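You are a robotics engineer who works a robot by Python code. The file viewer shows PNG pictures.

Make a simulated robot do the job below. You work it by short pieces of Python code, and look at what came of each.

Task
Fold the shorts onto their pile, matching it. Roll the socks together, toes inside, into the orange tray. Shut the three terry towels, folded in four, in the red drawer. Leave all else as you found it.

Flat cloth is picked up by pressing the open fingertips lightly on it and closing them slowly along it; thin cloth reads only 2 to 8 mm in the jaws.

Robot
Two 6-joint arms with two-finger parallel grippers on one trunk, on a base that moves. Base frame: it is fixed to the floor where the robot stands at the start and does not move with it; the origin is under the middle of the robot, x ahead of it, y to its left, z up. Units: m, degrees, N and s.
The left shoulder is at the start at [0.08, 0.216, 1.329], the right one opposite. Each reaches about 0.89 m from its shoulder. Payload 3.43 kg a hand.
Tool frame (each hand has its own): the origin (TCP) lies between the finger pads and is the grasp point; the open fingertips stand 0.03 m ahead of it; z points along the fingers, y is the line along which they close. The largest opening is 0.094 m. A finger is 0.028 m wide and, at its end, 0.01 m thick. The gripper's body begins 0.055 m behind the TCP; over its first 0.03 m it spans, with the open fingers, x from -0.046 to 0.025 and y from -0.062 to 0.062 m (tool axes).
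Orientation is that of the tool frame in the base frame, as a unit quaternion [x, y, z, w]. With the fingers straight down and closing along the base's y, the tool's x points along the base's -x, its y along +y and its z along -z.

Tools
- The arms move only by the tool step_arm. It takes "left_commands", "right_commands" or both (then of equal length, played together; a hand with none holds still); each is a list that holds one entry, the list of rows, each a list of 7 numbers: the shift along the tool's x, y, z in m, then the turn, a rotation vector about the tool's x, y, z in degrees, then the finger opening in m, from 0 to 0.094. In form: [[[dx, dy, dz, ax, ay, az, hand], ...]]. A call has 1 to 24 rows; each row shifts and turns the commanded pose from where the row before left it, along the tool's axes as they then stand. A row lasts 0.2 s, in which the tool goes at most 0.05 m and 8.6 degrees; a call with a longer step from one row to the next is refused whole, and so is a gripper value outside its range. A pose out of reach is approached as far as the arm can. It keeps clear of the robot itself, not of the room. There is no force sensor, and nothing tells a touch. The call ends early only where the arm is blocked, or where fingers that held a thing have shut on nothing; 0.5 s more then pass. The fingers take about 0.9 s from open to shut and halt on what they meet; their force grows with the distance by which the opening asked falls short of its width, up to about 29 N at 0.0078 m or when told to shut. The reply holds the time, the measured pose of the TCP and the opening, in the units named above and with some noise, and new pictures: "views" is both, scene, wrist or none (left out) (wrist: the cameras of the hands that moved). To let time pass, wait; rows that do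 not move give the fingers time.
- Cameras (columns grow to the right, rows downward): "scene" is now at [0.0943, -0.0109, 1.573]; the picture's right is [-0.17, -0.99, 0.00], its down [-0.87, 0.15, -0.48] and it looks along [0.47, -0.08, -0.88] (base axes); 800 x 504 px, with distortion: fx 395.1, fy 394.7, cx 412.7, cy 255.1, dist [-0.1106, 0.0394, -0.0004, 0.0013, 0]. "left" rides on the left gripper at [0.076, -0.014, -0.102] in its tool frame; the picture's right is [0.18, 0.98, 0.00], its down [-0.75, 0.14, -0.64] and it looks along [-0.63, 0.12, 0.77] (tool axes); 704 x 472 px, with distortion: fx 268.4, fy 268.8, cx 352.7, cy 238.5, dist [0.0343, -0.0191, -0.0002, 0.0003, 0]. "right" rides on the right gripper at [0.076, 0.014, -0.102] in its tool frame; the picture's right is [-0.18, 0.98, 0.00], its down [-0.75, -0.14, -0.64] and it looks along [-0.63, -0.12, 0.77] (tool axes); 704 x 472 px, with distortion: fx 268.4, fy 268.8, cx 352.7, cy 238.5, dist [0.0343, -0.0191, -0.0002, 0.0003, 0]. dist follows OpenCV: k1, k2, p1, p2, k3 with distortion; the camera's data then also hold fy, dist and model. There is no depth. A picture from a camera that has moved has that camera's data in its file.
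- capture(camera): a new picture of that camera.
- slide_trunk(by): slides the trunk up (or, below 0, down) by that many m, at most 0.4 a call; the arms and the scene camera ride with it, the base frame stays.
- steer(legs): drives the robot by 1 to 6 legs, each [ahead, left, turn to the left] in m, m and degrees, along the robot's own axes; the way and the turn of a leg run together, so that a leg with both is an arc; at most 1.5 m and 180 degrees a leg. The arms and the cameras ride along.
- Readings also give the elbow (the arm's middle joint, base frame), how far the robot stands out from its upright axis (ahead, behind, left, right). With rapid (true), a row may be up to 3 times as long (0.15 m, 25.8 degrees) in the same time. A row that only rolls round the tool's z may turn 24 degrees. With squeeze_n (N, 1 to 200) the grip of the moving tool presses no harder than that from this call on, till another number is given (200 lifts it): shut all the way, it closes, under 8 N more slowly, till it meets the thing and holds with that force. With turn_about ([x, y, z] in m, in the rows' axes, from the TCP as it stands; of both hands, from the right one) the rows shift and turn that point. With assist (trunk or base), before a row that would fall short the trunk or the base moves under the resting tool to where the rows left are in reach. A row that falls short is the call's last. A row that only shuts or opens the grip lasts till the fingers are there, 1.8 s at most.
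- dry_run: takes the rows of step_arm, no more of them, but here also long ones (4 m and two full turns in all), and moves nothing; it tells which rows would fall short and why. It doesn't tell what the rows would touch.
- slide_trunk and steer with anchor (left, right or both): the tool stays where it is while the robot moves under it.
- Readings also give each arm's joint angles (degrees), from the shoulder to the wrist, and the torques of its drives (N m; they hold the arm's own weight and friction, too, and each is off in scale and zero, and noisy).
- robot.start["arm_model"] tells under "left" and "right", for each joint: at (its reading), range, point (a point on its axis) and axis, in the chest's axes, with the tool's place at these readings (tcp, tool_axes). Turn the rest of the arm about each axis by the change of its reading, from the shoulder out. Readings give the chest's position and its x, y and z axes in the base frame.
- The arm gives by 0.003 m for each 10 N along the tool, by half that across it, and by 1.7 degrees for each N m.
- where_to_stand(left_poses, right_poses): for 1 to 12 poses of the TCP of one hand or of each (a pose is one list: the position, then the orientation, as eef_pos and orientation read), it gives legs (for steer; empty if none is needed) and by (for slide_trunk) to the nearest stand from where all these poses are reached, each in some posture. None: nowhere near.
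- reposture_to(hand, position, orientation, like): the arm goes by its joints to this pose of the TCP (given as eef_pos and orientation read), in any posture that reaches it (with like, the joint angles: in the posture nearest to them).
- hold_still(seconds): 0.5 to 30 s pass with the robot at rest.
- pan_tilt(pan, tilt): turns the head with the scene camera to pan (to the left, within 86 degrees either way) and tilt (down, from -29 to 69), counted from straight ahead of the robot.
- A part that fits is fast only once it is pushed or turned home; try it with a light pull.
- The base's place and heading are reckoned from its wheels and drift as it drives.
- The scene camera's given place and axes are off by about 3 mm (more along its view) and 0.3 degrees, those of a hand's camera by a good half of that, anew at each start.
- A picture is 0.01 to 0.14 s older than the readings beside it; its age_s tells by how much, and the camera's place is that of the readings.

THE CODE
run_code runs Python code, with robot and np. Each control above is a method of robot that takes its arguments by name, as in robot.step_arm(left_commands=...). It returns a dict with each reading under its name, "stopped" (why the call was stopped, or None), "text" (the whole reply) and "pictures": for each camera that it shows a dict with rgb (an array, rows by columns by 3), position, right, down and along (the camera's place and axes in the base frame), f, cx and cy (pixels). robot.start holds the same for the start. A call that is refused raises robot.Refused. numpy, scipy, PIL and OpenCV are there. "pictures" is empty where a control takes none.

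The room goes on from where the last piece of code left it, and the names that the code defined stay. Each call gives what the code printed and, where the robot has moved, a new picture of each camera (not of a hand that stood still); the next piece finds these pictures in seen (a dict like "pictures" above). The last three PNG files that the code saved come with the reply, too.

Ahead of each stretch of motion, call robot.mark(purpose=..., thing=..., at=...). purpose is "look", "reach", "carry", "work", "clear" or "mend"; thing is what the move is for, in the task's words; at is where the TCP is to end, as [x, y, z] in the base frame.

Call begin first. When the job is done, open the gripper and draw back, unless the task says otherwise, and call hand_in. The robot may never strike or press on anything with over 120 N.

Request:
begin()

```text
The code runs in /workdir/runs/start0.
t: 0.0
left_eef_pos: [0.4323, 0.1582, 0.8546]
left_orientation: [0.0, 1.0, 0.0, -0.001]
left_opening: 0.094
left_joint angles: [-9.3, 2.2, 0.0, 111.1, 0.0, -113.4, 9.3]
left_joint torques: [-1.4, 8.17, -0.34, 5.19, -0.28, -0.03, -0.06]
left_elbow: [0.13, 0.207, 0.969]
right_eef_pos: [0.5629, -0.2899, 0.8893]
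right_orientation: [0.0, 1.0, 0.0, 0.0]
right_opening: 0.094
right_joint angles: [8.7, 23.7, 0.0, 87.9, 0.0, -111.6, -8.7]
right_joint torques: [-0.35, 14.82, 0.08, 7.81, 0.32, -0.04, -0.05]
right_elbow: [0.257, -0.243, 1.012]
trunk travel left (down, up): [-0.661, 0.179]
robot x, y, heading: [-0.005, -0.0014, -0.0]
stands out: [0.61, 0.33, 0.3, 0.35]
chest position: [0.0004, -0.0, 1.3291]
chest axes: [[1.0, 0.0, -0.0002], [0.0, 1.0, 0.0], [0.0002, 0.0, 1.0]]
head pan, tilt: [-9.6, 61.5]
at 0 s; pictures: scene, right, left
```

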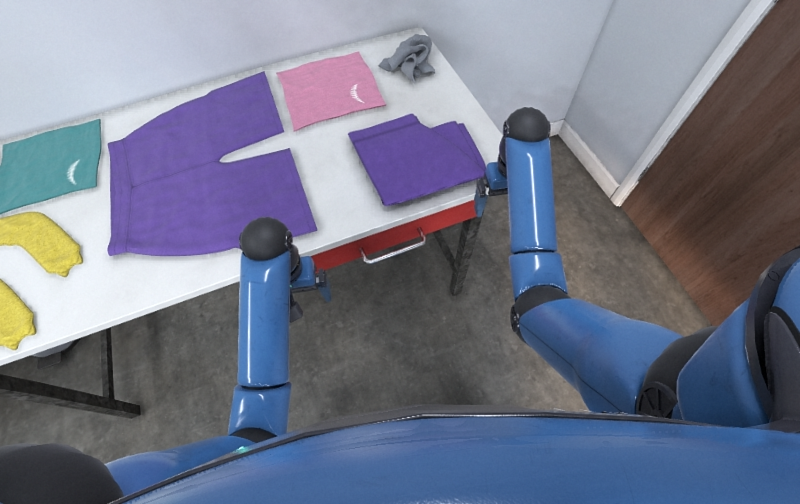

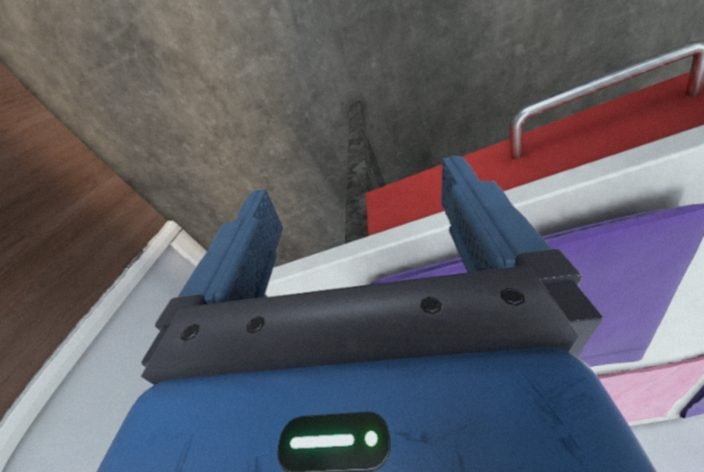

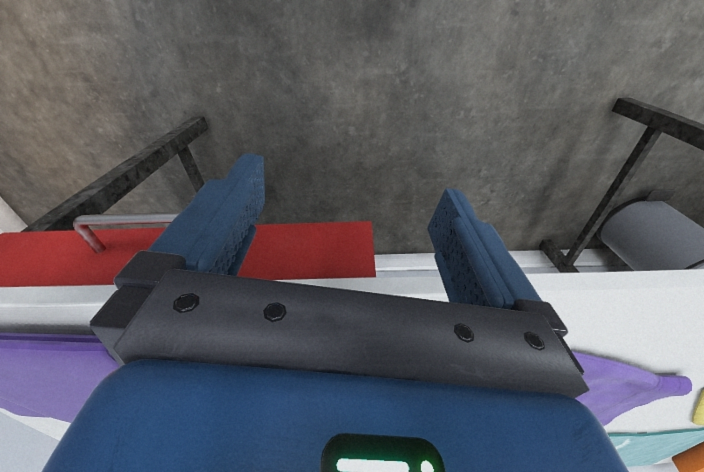

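```python
import cv2, json
from PIL import Image
print(robot.start.keys())
print(robot.start['arm_model'])
for k,v in robot.start['pictures'].items():
    print(k,{a:(b if a!='rgb' else b.shape) for a,b in v.items()})
S0=robot.start['pictures']['scene']
robot.mark(purpose="look", thing="table with laundry", at=[0.43,0.16,0.85])
r=robot.pan_tilt(pan=32, tilt=50)
S1=r['pictures']['scene']
print(r['text'])
Image.fromarray(S1['rgb']).resize((1600,1008),Image.LANCZOS).save('s1.png')
```

```text
dict_keys(['stopped', 'text', 't', 'left_eef_pos', 'left_orientation', 'left_opening', 'left_joint angles', 'left_joint torques', 'left_elbow', 'right_eef_pos', 'right_orientation', 'right_opening', 'right_joint angles', 'right_joint torques', 'right_elbow', 'trunk travel left (down, up)', 'robot x, y, heading', 'stands out', 'chest position', 'chest axes', 'head pan, tilt', 'pictures', 'arm_model'])
{'left': {'at': [-9.26, 2.18, 0.0, 111.07, 0.0, -113.37, 9.28], 'range': [[-107.0, 107.0], [-66.0, 124.0], [0.0, 0.0], [2.0, 147.0], [-164.0, 164.0], [-115.0, 115.0], [-172.0, 172.0]], 'point': [[0.0797, 0.2157, 0.1021], [0.0797, 0.2157, 0.0002], [0.0838, 0.215, -0.1084], [0.1299, 0.2075, -0.3605], [0.2365, 0.1901, -0.3544], [0.4323, 0.1582, -0.2691], [0.4321, 0.1582, -0.3391]], 'axis': [[-0.0002, 0.0, 1.0], [-0.161, -0.987, 0.0], [0.0, 0.0, 0.0], [-0.161, -0.987, 0.0], [-0.9067, 0.1479, -0.3949], [-0.161, -0.987, 0.0], [0.0018, -0.0003, 1.0]], 'slides': [False, False, False, False, False, False, False], 'tcp': [0.4319, 0.1582, -0.4741], 'tool_axes': [[-1.0, -0.0003, 0.0018], [-0.0003, 1.0, 0.0003], [-0.0018, 0.0003, -1.0]]}, 'right': {'at': [8.74, 23.69, 0.0, 87.89, 0.0, -111.58, -8.72], 'range': [[-107.0, 107.0], [-66.0, 124.0], [0.0, 0.0], [2.0, 147.0], [-164.0, 164.0], [-115.0, 115.0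], [-172.0, 172.0]], 'point': [[0.0797, -0.2156, 0.1021], [0.0797, -0.2156, 0.0002], [0.1229, -0.2222, -0.0993], [0.2572, -0.2429, -0.3168], [0.364, -0.2593, -0.3138], [0.5625, -0.2898, -0.2343], [0.5625, -0.2898, -0.3043]], 'axis': [[0.0002, 0.0, -1.0], [-0.152, -0.9884, 0.0], [0.0, 0.0, 0.0], [-0.152, -0.9884, 0.0], [0.9191, -0.1413, 0.3679], [-0.152, -0.9884, 0.0001], [0.0002, -0.0001, -1.0]], 'slides': [False, False, False, False, False, False, False], 'tcp': [0.5625, -0.2898, -0.4393], 'tool_axes': [[-1.0, 0.0003, -0.0002], [0.0003, 1.0, -0.0001], [0.0002, -0.0001, -1.0]]}}
scene {'position': array([ 0.0943, -0.0109,  1.573 ]), 'right': array([-0.1671, -0.9859,  0.    ]), 'down': array([-0.8666,  0.1468, -0.4768]), 'along': array([ 0.4701, -0.0797, -0.879 ]), 'f': 395.1, 'cx': 412.7, 'cy': 255.1, 'fy': 394.7, 'dist': array([-0.1106,  0.0394, -0.0004,  0.0013,  0.    ]), 'model': 'radial', 'age_s': 0.034, 'rgb': (504, 800, 3)}
right {'position': array([ 0.4863, -0.2765,  0.9905]), 'right': array([1.84e-01, 9.83e-01, 5.00e-04]), 'down': array([ 0.7535, -0.1414,  0.642 ]), 'along': array([ 0.6312, -0.1178, -0.7667]), 'f': 268.4, 'cx': 352.7, 'cy': 238.5, 'fy': 268.8, 'dist': array([ 0.0343, -0.0191, -0.0002,  0.0003,  0.    ]), 'model': 'radial', 'age_s': 0.015, 'rgb': (472, 704, 3)}
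left {'position': array([0.3558, 0.144 , 0.9565]), 'right': array([-0.1847,  0.9827,  0.0011]), 'down': array([0.7548, 0.1411, 0.6407]), 'along': array([ 0.6295,  0.1192, -0.7679]), 'f': 268.4, 'cx': 352.7, 'cy': 238.5, 'fy': 268.8, 'dist': array([ 0.0343, -0.0191, -0.0002,  0.0003,  0.    ]), 'model': 'radial', 'age_s': 0.031, 'rgb': (472, 704, 3)}
t: 1.5
left_eef_pos: [0.4323, 0.1582, 0.8546]
left_orientation: [0.0, 1.0, 0.0, -0.001]
left_opening: 0.094
left_joint angles: [-9.3, 2.2, 0.0, 111.1, 0.0, -113.4, 9.3]
left_joint torques: [-1.04, 8.04, 0.09, 5.48, -0.29, -0.03, -0.04]
left_elbow: [0.13, 0.207, 0.969]
right_eef_pos: [0.5629, -0.2899, 0.8893]
right_orientation: [0.0, 1.0, 0.0, 0.0]
right_opening: 0.094
right_joint angles: [8.7, 23.7, 0.0, 87.9, 0.0, -111.6, -8.7]
right_joint torques: [-0.06, 14.58, 0.52, 7.16, 0.29, 0.0, -0.09]
right_elbow: [0.257, -0.243, 1.012]
trunk travel left (down, up): [-0.661, 0.179]
robot x, y, heading: [-0.005, -0.0014, -0.0]
stands out: [0.61, 0.33, 0.3, 0.35]
chest position: [0.0004, -0.0, 1.3291]
chest axes: [[1.0, 0.0, -0.0002], [0.0, 1.0, 0.0], [0.0002, 0.0, 1.0]]
head pan, tilt: [32.0, 49.9]
at 1 s; pictures: scene, s1.png
```

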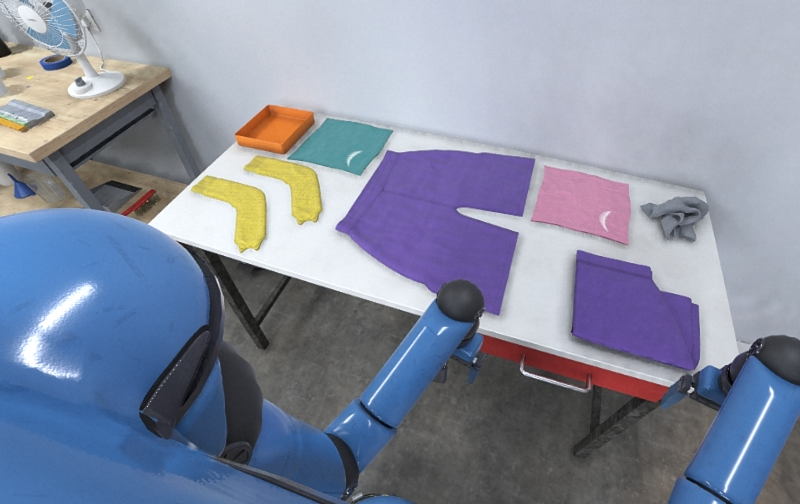

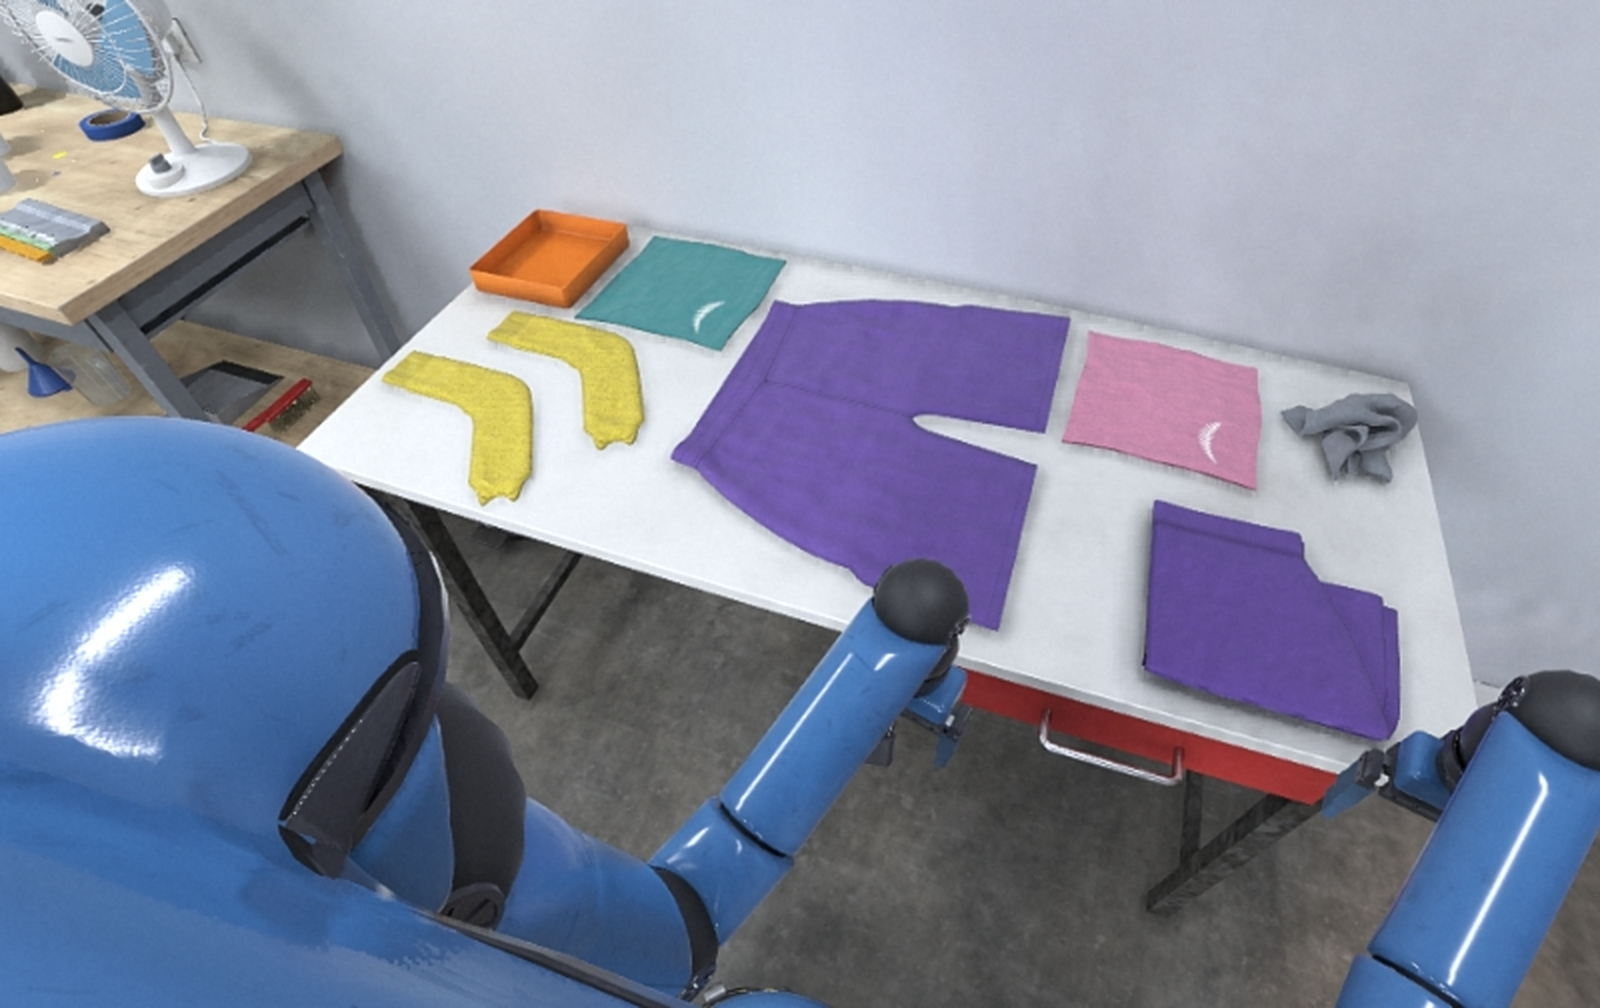

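```python
from scipy.spatial.transform import Rotation as Rot, Slerp
def Kd(c):
    return np.array([[c['f'],0,c['cx']],[0,c.get('fy',c['f']),c['cy']],[0,0,1.]]), np.array(c.get('dist',np.zeros(5)),float)
def camR(c):
    R=np.array([c['right'],c['down'],c['along']],float)
    U,_,Vt=np.linalg.svd(R); return U@Vt
def ray(c,uv):
    K,d=Kd(c)
    p=cv2.undistortPointsIter(np.array(uv,float).reshape(-1,1,2),K,d,None,None,(3,100,1e-9)).reshape(-1,2)
    v=np.c_[p,np.ones(len(p))]@camR(c)
    return v/np.linalg.norm(v,axis=1)[:,None]
def onz(c,uv,z):
    v=ray(c,uv); o=np.array(c['position'])
    t=(z-o[2])/v[:,2]
    return (o+v*t[:,None]).squeeze()
def proj(c,P):
    K,d=Kd(c); P=np.array(P,float).reshape(-1,3)
    q=(P-np.array(c['position']))@camR(c).T
    x=q[:,0]/q[:,2]; y=q[:,1]/q[:,2]; r2=x*x+y*y
    k=1+d[0]*r2+d[1]*r2**2+d[4]*r2**3
    xd=x*k+2*d[2]*x*y+d[3]*(r2+2*x*x); yd=y*k+d[2]*(r2+2*y*y)+2*d[3]*x*y
    uv=np.c_[K[0,0]*xd+K[0,2],K[1,1]*yd+K[1,2]]
    uv[(q[:,2]<=0.01)|(r2>3.2)]=-1e4
    return uv
def tri(obs):
    A=np.zeros((3,3));b=np.zeros(3);L=[]
    for c,uv in obs:
        v=ray(c,uv)[0];o=np.array(c['position']);M=np.eye(3)-np.outer(v,v);A+=M;b+=M@o;L.append((M,o))
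    p=np.linalg.solve(A,b)
    return p,[round(float(np.linalg.norm(M@(p-o))),4) for M,o in L]
def crop(c,box,s=4,name='c.png',grid=0):
    x0,y0,x1,y1=box
    im=cv2.resize(np.ascontiguousarray(c['rgb'][y0:y1,x0:x1]),None,fx=s,fy=s,interpolation=cv2.INTER_CUBIC)
    if grid:
        for x in range((x0//grid+1)*grid,x1,grid):
            X=int((x-x0+.5)*s); cv2.line(im,(X,0),(X,10),(255,255,0),1); cv2.putText(im,str(x),(X-12,22),0,.4,(255,255,0),1)
        for y in range((y0//grid+1)*grid,y1,grid):
            Y=int((y-y0+.5)*s); cv2.line(im,(0,Y),(10,Y),(255,255,0),1); cv2.putText(im,str(y),(12,Y+4),0,.4,(255,255,0),1)
    Image.fromarray(im).save(name); return im
L0=robot.start['pictures']['left']; R0=robot.start['pictures']['right']
crop(S1,(550,150,750,400),5,'a.png',20)
crop(S0,(280,10,520,290),4,'b.png',20)
crop(S1,(150,90,420,270),5,'c.png',20)
```

```text
at 1 s; pictures: a.png, b.png, c.png
```

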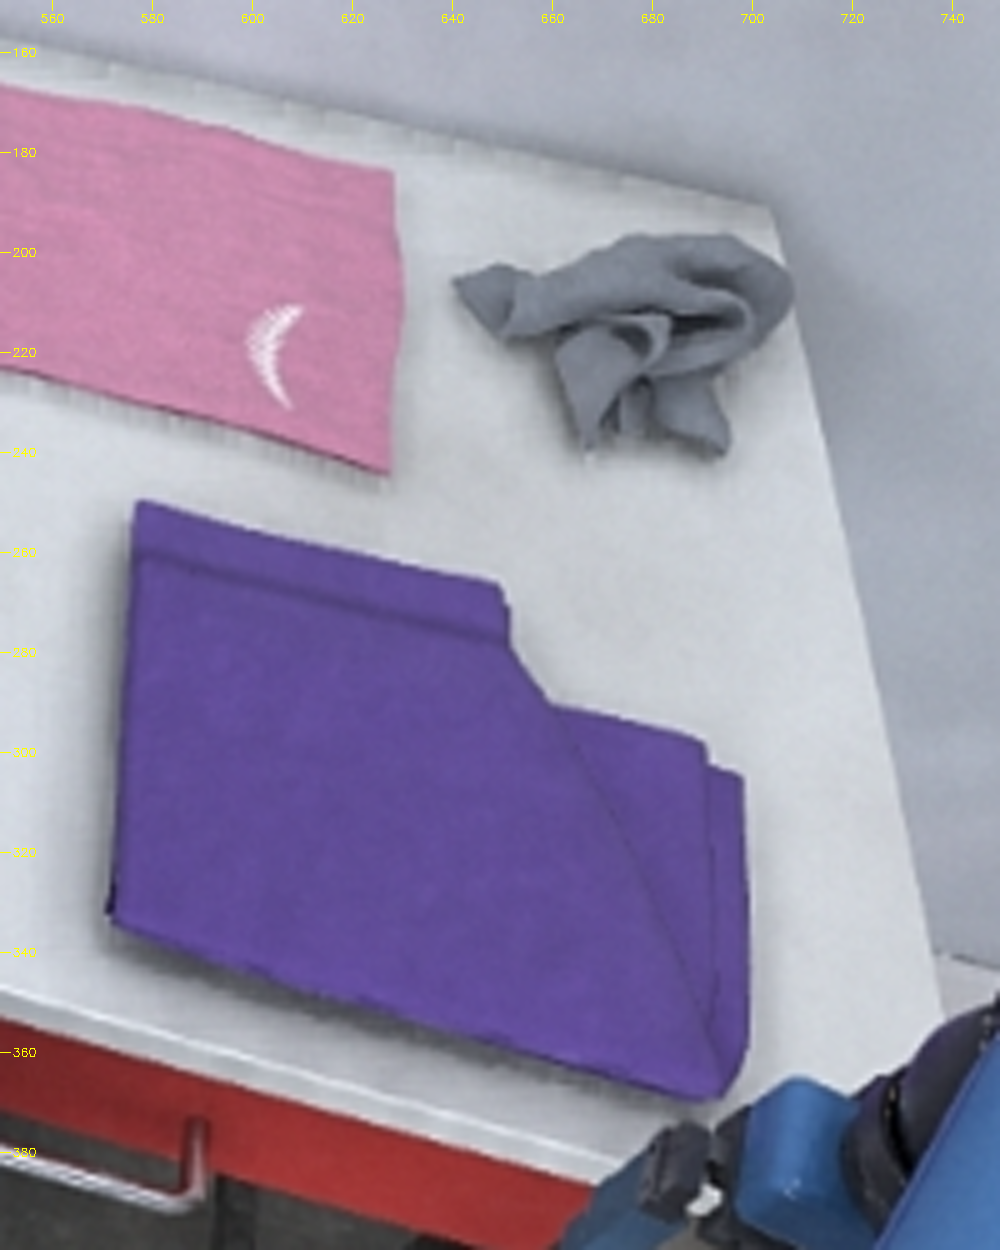

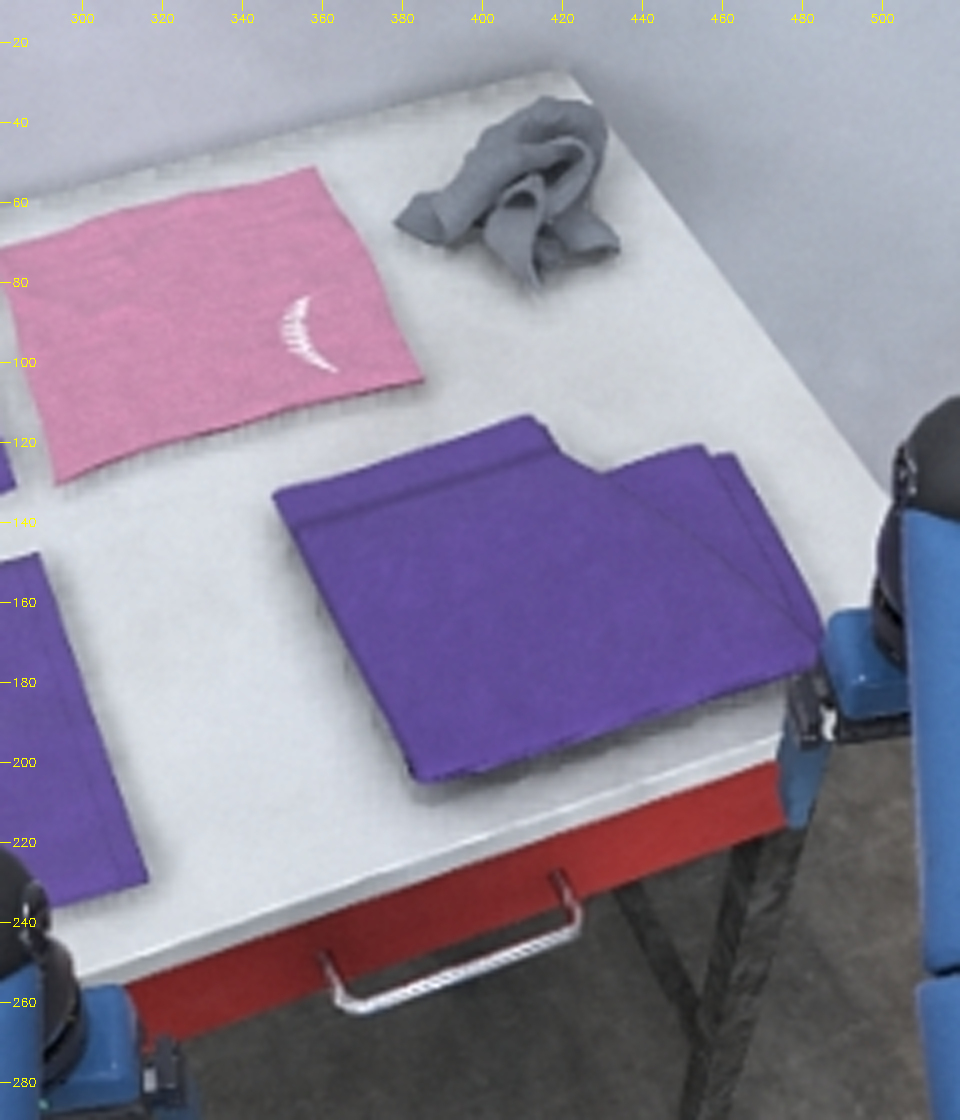

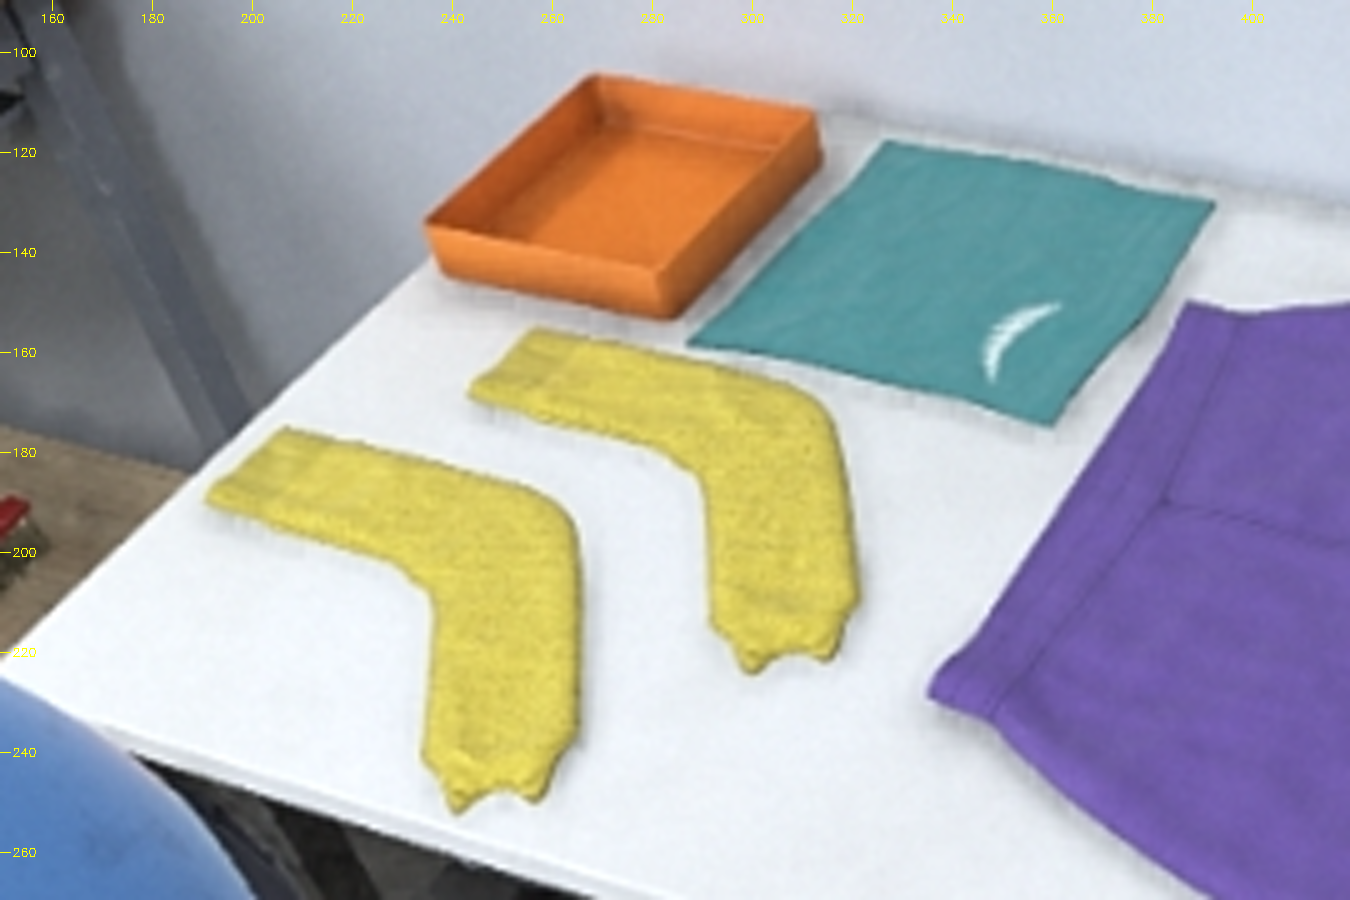

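```python
crop(L0,(0,180,704,472),2,'a.png',20)
crop(R0,(340,20,704,440),3,'b.png',20)
crop(S1,(430,280,740,420),5,'c.png',20)
```

```text
at 1 s; pictures: a.png, b.png, c.png
```

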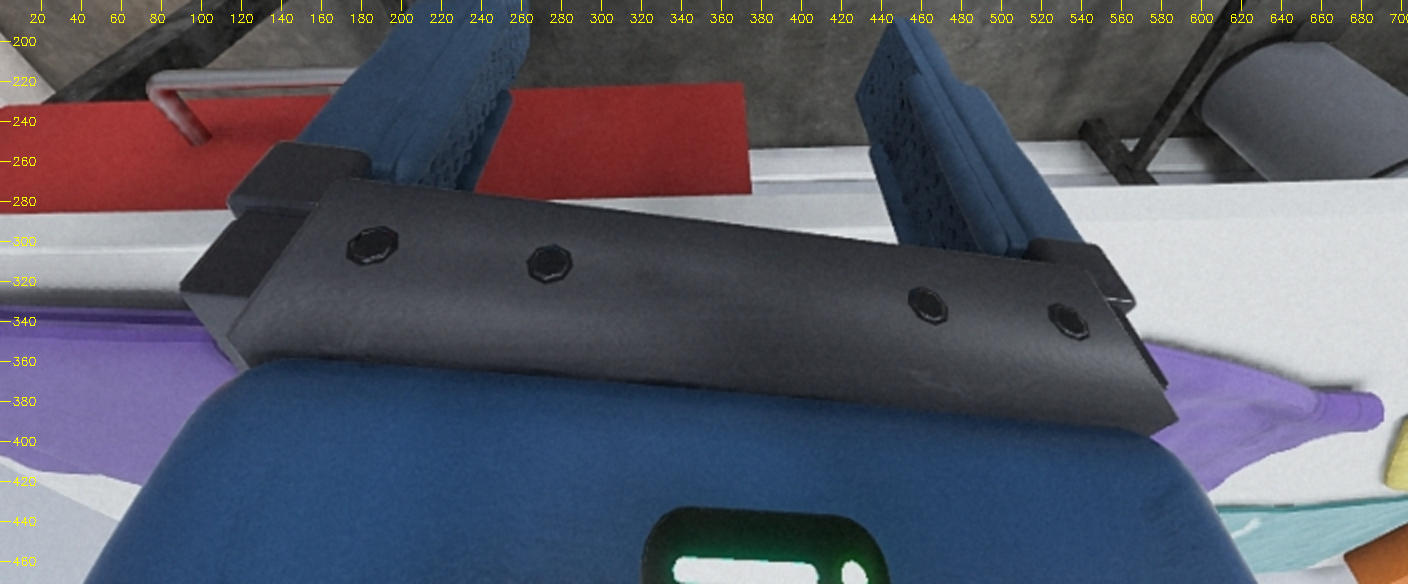

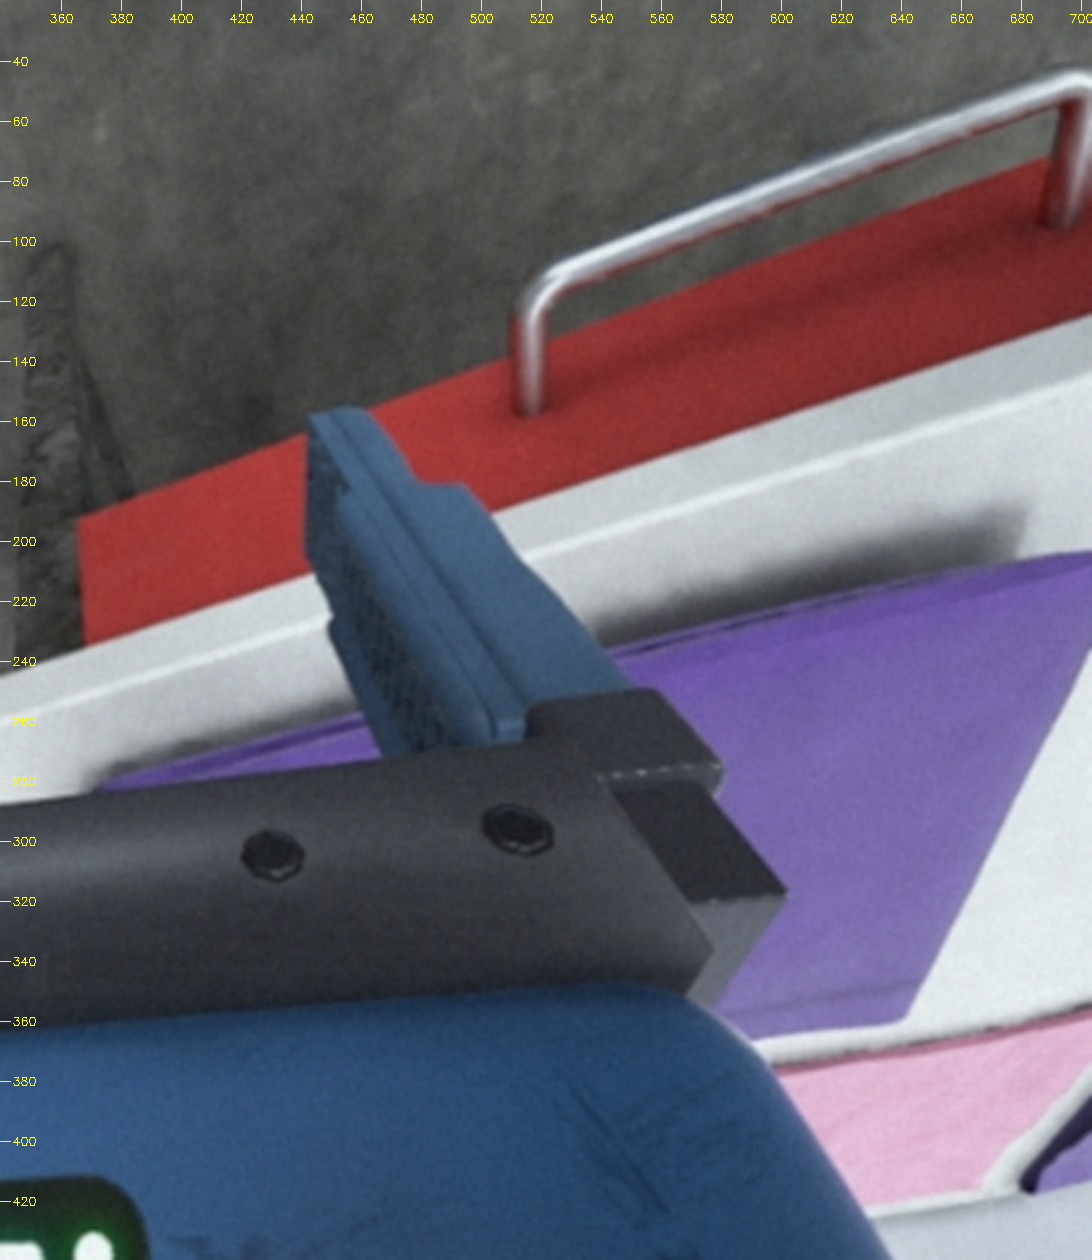

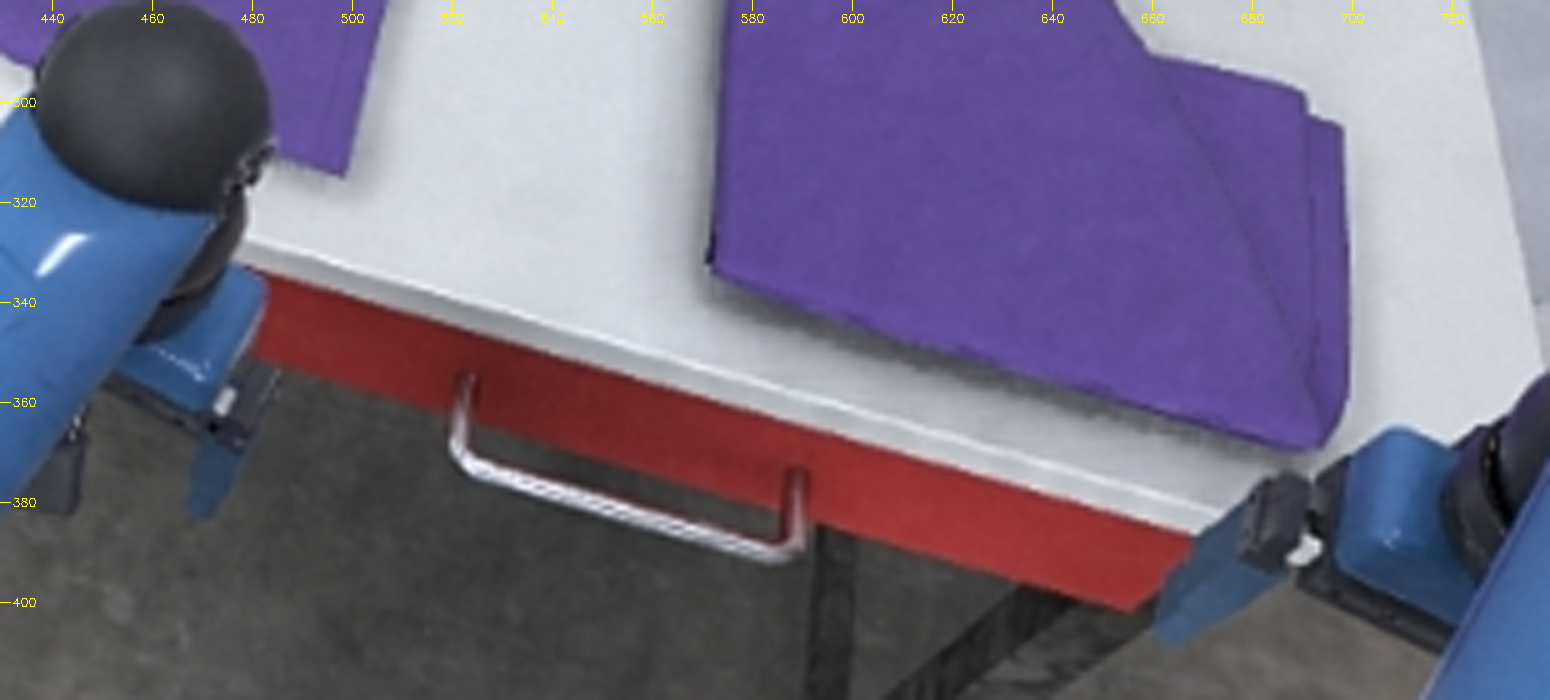

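```python
print('handle right foot',tri([(S1,(589.5,374)),(R0,(516.5,157)),(L0,(100,248)),(S0,(419,227.5))]))
print('handle left foot',tri([(S1,(523.5,354.5)),(R0,(694,93)),(S0,(360.5,248))]))
print('handle R bend',tri([(S1,(588,389.5)),(R0,(519,115)),(L0,(78,221)),(S0,(423.5,241.5))]))
print('handle L bend',tri([(S1,(522,371)),(R0,(701,48)),(S0,(366,260.5))]))
print('drawer bot right',tri([(S1,(655.5,401.5)),(R0,(365.5,193))]))
print('shorts waist corner',tri([(S1,(335.5,228.5)),(L0,(691,384)),(S0,(107.5,254.5))]))
print('pile corner',tri([(S1,(576.7,249.5)),(R0,(641.5,359.5)),(S0,(348,133))]))
# table front top edge: rays in R0 and S1
for z in [0.74,0.75,0.76,0.77,0.78,0.79,0.8]:
    a=onz(R0,[(345,258.5),(440,227.5),(540,198),(700,146)],z); b=onz(S1,[(490,330),(580,357),(665,381.5)],z)
    pa=np.polyfit(a[:,1],a[:,0],1); pb=np.polyfit(b[:,1],b[:,0],1)
    print(z,pa,pb,np.polyval(pa,-.2)-np.polyval(pb,-.2))
```

```text
handle right foot (array([ 0.63735449, -0.12113091,  0.70328413]), [0.0026, 0.0034, 0.0022, 0.0015])
handle left foot (array([0.60324917, 0.03754709, 0.70089802]), [0.0015, 0.0016, 0.0001])
handle R bend (array([ 0.59386121, -0.1270971 ,  0.70500582]), [0.0006, 0.002, 0.002, 0.0038])
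handle L bend (array([0.56297734, 0.02577751, 0.70060929]), [0.0036, 0.0011, 0.0027])
drawer bot right (array([ 0.68327076, -0.29497101,  0.65009233]), [0.0021, 0.0021])
shorts waist corner (array([0.6152573, 0.6121767, 0.8200144]), [0.003, 0.0027, 0.0023])
pile corner (array([0.89080219, 0.02817626, 0.81937571]), [0.0033, 0.0043, 0.0011])
0.74 [-0.22786157  0.64810641] [-0.21481228  0.62570677] 0.02500949633375671
0.75 [-0.22786157  0.63913195] [-0.21481228  0.61955569] 0.022186118812580924
0.76 [-0.22786157  0.6301575 ] [-0.21481228  0.61340461] 0.01936274129140636
0.77 [-0.22786157  0.62118304] [-0.21481228  0.60725354] 0.016539363770229576
0.78 [-0.22786157  0.61220858] [-0.21481228  0.60110246] 0.013715986249054346
0.79 [-0.22786157  0.60323413] [-0.21481228  0.59495138] 0.010892608727878783
0.8 [-0.22786157  0.59425967] [-0.21481228  0.5888003 ] 0.008069231206702887
at 1 s; pictures: none, as the robot has not moved
```

```python
def ortho(c,z,xr,yr,res=0.001,name=None,grid=0.05,frame=None):
    # picture: up=+x, left=+y ; frame=(origin xy, yaw deg) optional
    xs=np.arange(xr[1],xr[0],-res); ys=np.arange(yr[1],yr[0],-res)
    X,Y=np.meshgrid(xs,ys,indexing='ij')
    P=np.c_[X.ravel(),Y.ravel(),np.full(X.size,z)]
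    if frame is not None: P=frame(P)
    uv=proj(c,P).astype(np.float32)
    im=cv2.remap(np.ascontiguousarray(c['rgb']),uv[:,0].reshape(X.shape),uv[:,1].reshape(X.shape),cv2.INTER_CUBIC)
    if grid:
        ov=im.copy()
        for x in np.arange(np.ceil(xr[0]/grid)*grid,xr[1],grid):
            r=int(round((xr[1]-x)/res)); cv2.line(ov,(0,r),(im.shape[1],r),(0,0,0),1)
        for y in np.arange(np.ceil(yr[0]/grid)*grid,yr[1],grid):
            q=int(round((yr[1]-y)/res)); cv2.line(ov,(q,0),(q,im.shape[0]),(0,0,0),1)
        im=cv2.addWeighted(ov,.22,im,.78,0)
        for x in np.arange(np.ceil(xr[0]/grid)*grid,xr[1],grid):
            r=int(round((xr[1]-x)/res)); cv2.putText(im,'%.2f'%x,(2,r-2),0,.42,(255,0,0),1)
        for y in np.arange(np.ceil(yr[0]/grid)*grid,yr[1],grid):
            q=int(round((yr[1]-y)/res)); cv2.putText(im,'%.2f'%y,(q-16,12),0,.42,(255,0,0),1)
    if name: Image.fromarray(im).save(name)
    return im
ortho(S1,0.80,(0.25,1.3),(-0.45,1.4),0.001,'a.png');
for z in [0.78,0.79,0.8,0.81,0.82]:
    a=onz(L0,[(700,269.5),(600,272),(500,274.5),(400,277)],z); b=onz(S1,[(180,239),(260,265),(340,287),(400,304)],z)
    print(z,a.round(3)[:,:2].tolist(),b.round(3)[:,:2].tolist())
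```

```text
0.78 [[0.478, 0.501], [0.498, 0.408], [0.519, 0.318], [0.54, 0.226]] [[0.367, 1.001], [0.427, 0.727], [0.486, 0.5], [0.524, 0.345]]
0.79 [[0.471, 0.481], [0.49, 0.393], [0.509, 0.308], [0.529, 0.221]] [[0.364, 0.989], [0.422, 0.719], [0.481, 0.495], [0.518, 0.341]]
0.8 [[0.464, 0.46], [0.482, 0.378], [0.5, 0.298], [0.519, 0.216]] [[0.36, 0.977], [0.418, 0.71], [0.476, 0.489], [0.513, 0.337]]
0.81 [[0.457, 0.44], [0.474, 0.363], [0.491, 0.288], [0.509, 0.212]] [[0.357, 0.965], [0.414, 0.702], [0.471, 0.483], [0.508, 0.334]]
0.82 [[0.45, 0.42], [0.466, 0.348], [0.482, 0.279], [0.498, 0.207]] [[0.354, 0.953], [0.41, 0.693], [0.466, 0.477], [0.502, 0.33]]
at 1 s; pictures: a.png
```

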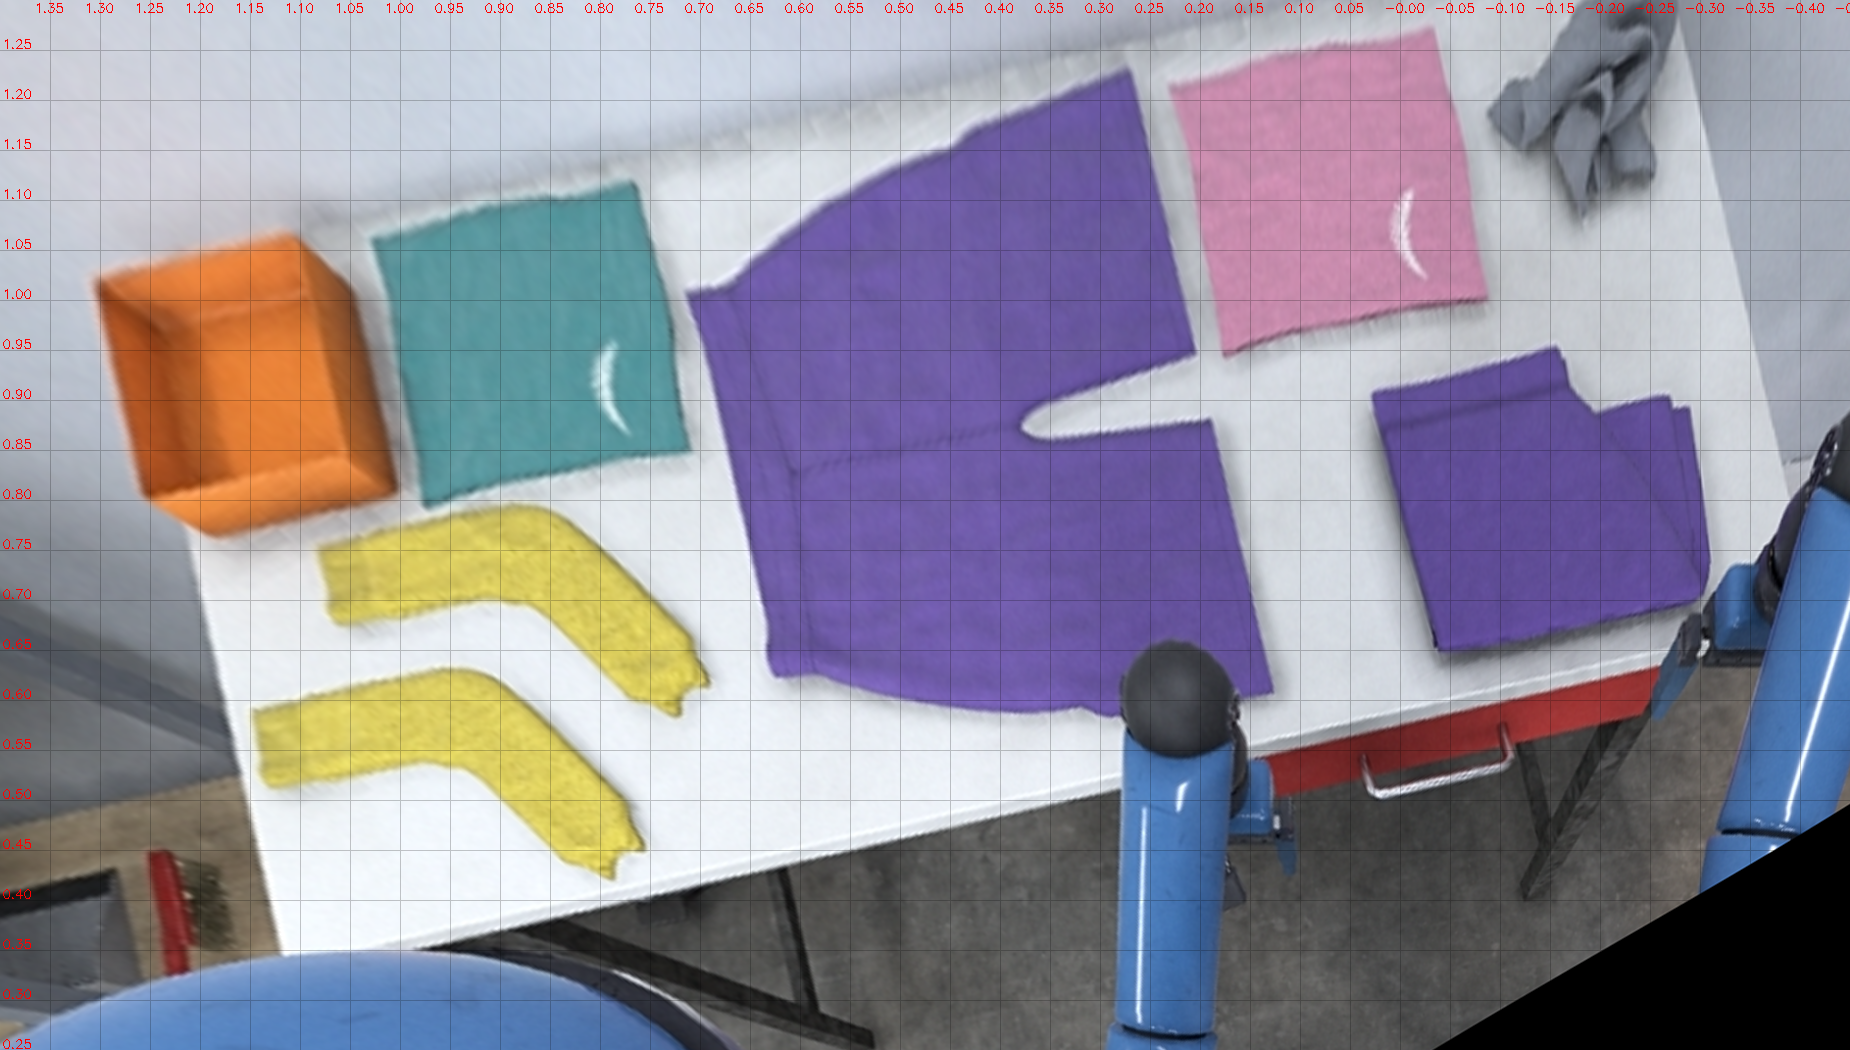

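```python
TH=np.radians(12.15)
RT=np.array([[np.cos(TH),-np.sin(TH),0],[np.sin(TH),np.cos(TH),0],[0,0,1]])
def T2B(P): return np.array(P,float)@RT.T
def B2T(P): return np.array(P,float)@RT
np.set_printoptions(precision=4,suppress=True,linewidth=160)
print('floor corner',B2T(onz(S0,[(558,135),(612,200),(706,320),(500,160)],0)))
print('right leg foot',B2T(onz(S0,[(455,295),(470,255)],0)), 'left foot',B2T(onz(S0,[(138,415),(108,400)],0)),B2T(onz(S1,[(265,348),(577,455)],0)))
print('L0 feet',B2T(onz(L0,[(203,122),(617,105),(548,243),(30,228)],0)))
ortho(S1,0.81,(0.45,1.35),(-0.6,1.15),0.001,'a.png',frame=T2B);
ortho(S0,0.81,(0.45,1.35),(-0.6,0.9),0.001,'b.png',frame=T2B);
# arm model
AM=robot.start['arm_model']
def fk_chest(side,q,full=False):
    m=AM[side]; R=np.eye(3); t=np.zeros(3); pts=[]; axs=[]
    for i in range(7):
        p=np.array(m['point'][i]); a=np.array(m['axis'][i],float)
        pts.append(R@p+t); axs.append(R@a)
        if np.linalg.norm(a)<.5: continue
        Ri=Rot.from_rotvec(a/np.linalg.norm(a)*np.radians(q[i]-m['at'][i])).as_matrix()
        t=t+R@(p-Ri@p); R=R@Ri
    P=R@np.array(m['tcp'])+t; A=R@np.array(m['tool_axes']).T
    return (P,A,np.array(pts),np.array(axs)) if full else (P,A)
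for s in ['left','right']:
    P,A,pts,axs=fk_chest(s,[0]*7,True); print(s,P,'\n',A,'\n',pts,'\n',axs)
```

```text
floor corner [[ 1.2903 -1.3818  0.    ]
 [ 0.8034 -1.3982  0.    ]
 [ 0.1071 -1.4161  0.    ]
 [ 1.2422 -0.9863  0.    ]]
right leg foot [[ 0.6333 -0.4435  0.    ]
 [ 0.7864 -0.5887  0.    ]] left foot [[0.6193 0.9171 0.    ]
 [0.7213 1.0323 0.    ]] [[ 0.6229  0.9099  0.    ]
 [ 0.6359 -0.4489  0.    ]]
L0 feet [[ 0.6509 -0.446   0.    ]
 [ 0.6353  0.9196  0.    ]
 [ 1.228   0.9531  0.    ]
 [ 1.0766 -1.3876  0.    ]]
left [ 0.0799  0.2156 -0.8848] 
 [[-1.      0.      0.0003]
 [ 0.      1.     -0.    ]
 [-0.0003 -0.     -1.    ]] 
 [[ 0.0797  0.2157  0.1021]
 [ 0.0797  0.2157  0.0002]
 [ 0.0797  0.2157 -0.1085]
 [ 0.1168  0.2157 -0.3622]
 [ 0.0798  0.2157 -0.4638]
 [ 0.0798  0.2157 -0.6798]
 [ 0.0798  0.2157 -0.7498]] 
 [[-0.0002  0.      1.    ]
 [-0.0001 -1.      0.    ]
 [ 0.      0.      0.    ]
 [-0.0001 -1.      0.    ]
 [-0.0002  0.      1.    ]
 [-0.0001 -1.      0.    ]
 [-0.0003  0.      1.    ]]
right [ 0.0799 -0.2156 -0.8848] 
 [[-1.     -0.0001  0.0002]
 [-0.0001  1.      0.    ]
 [-0.0002  0.     -1.    ]] 
 [[ 0.0797 -0.2156  0.1021]
 [ 0.0797 -0.2156  0.0002]
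 [ 0.0797 -0.2156 -0.1085]
 [ 0.1168 -0.2156 -0.3622]
 [ 0.0798 -0.2156 -0.4638]
 [ 0.0799 -0.2156 -0.6798]
 [ 0.0799 -0.2156 -0.7498]] 
 [[ 0.0002  0.     -1.    ]
 [-0.     -1.      0.    ]
 [ 0.      0.      0.    ]
 [-0.     -1.      0.    ]
 [ 0.0001  0.     -1.    ]
 [ 0.     -1.     -0.    ]
 [ 0.0002  0.     -1.    ]]
at 1 s; pictures: a.png, b.png
```

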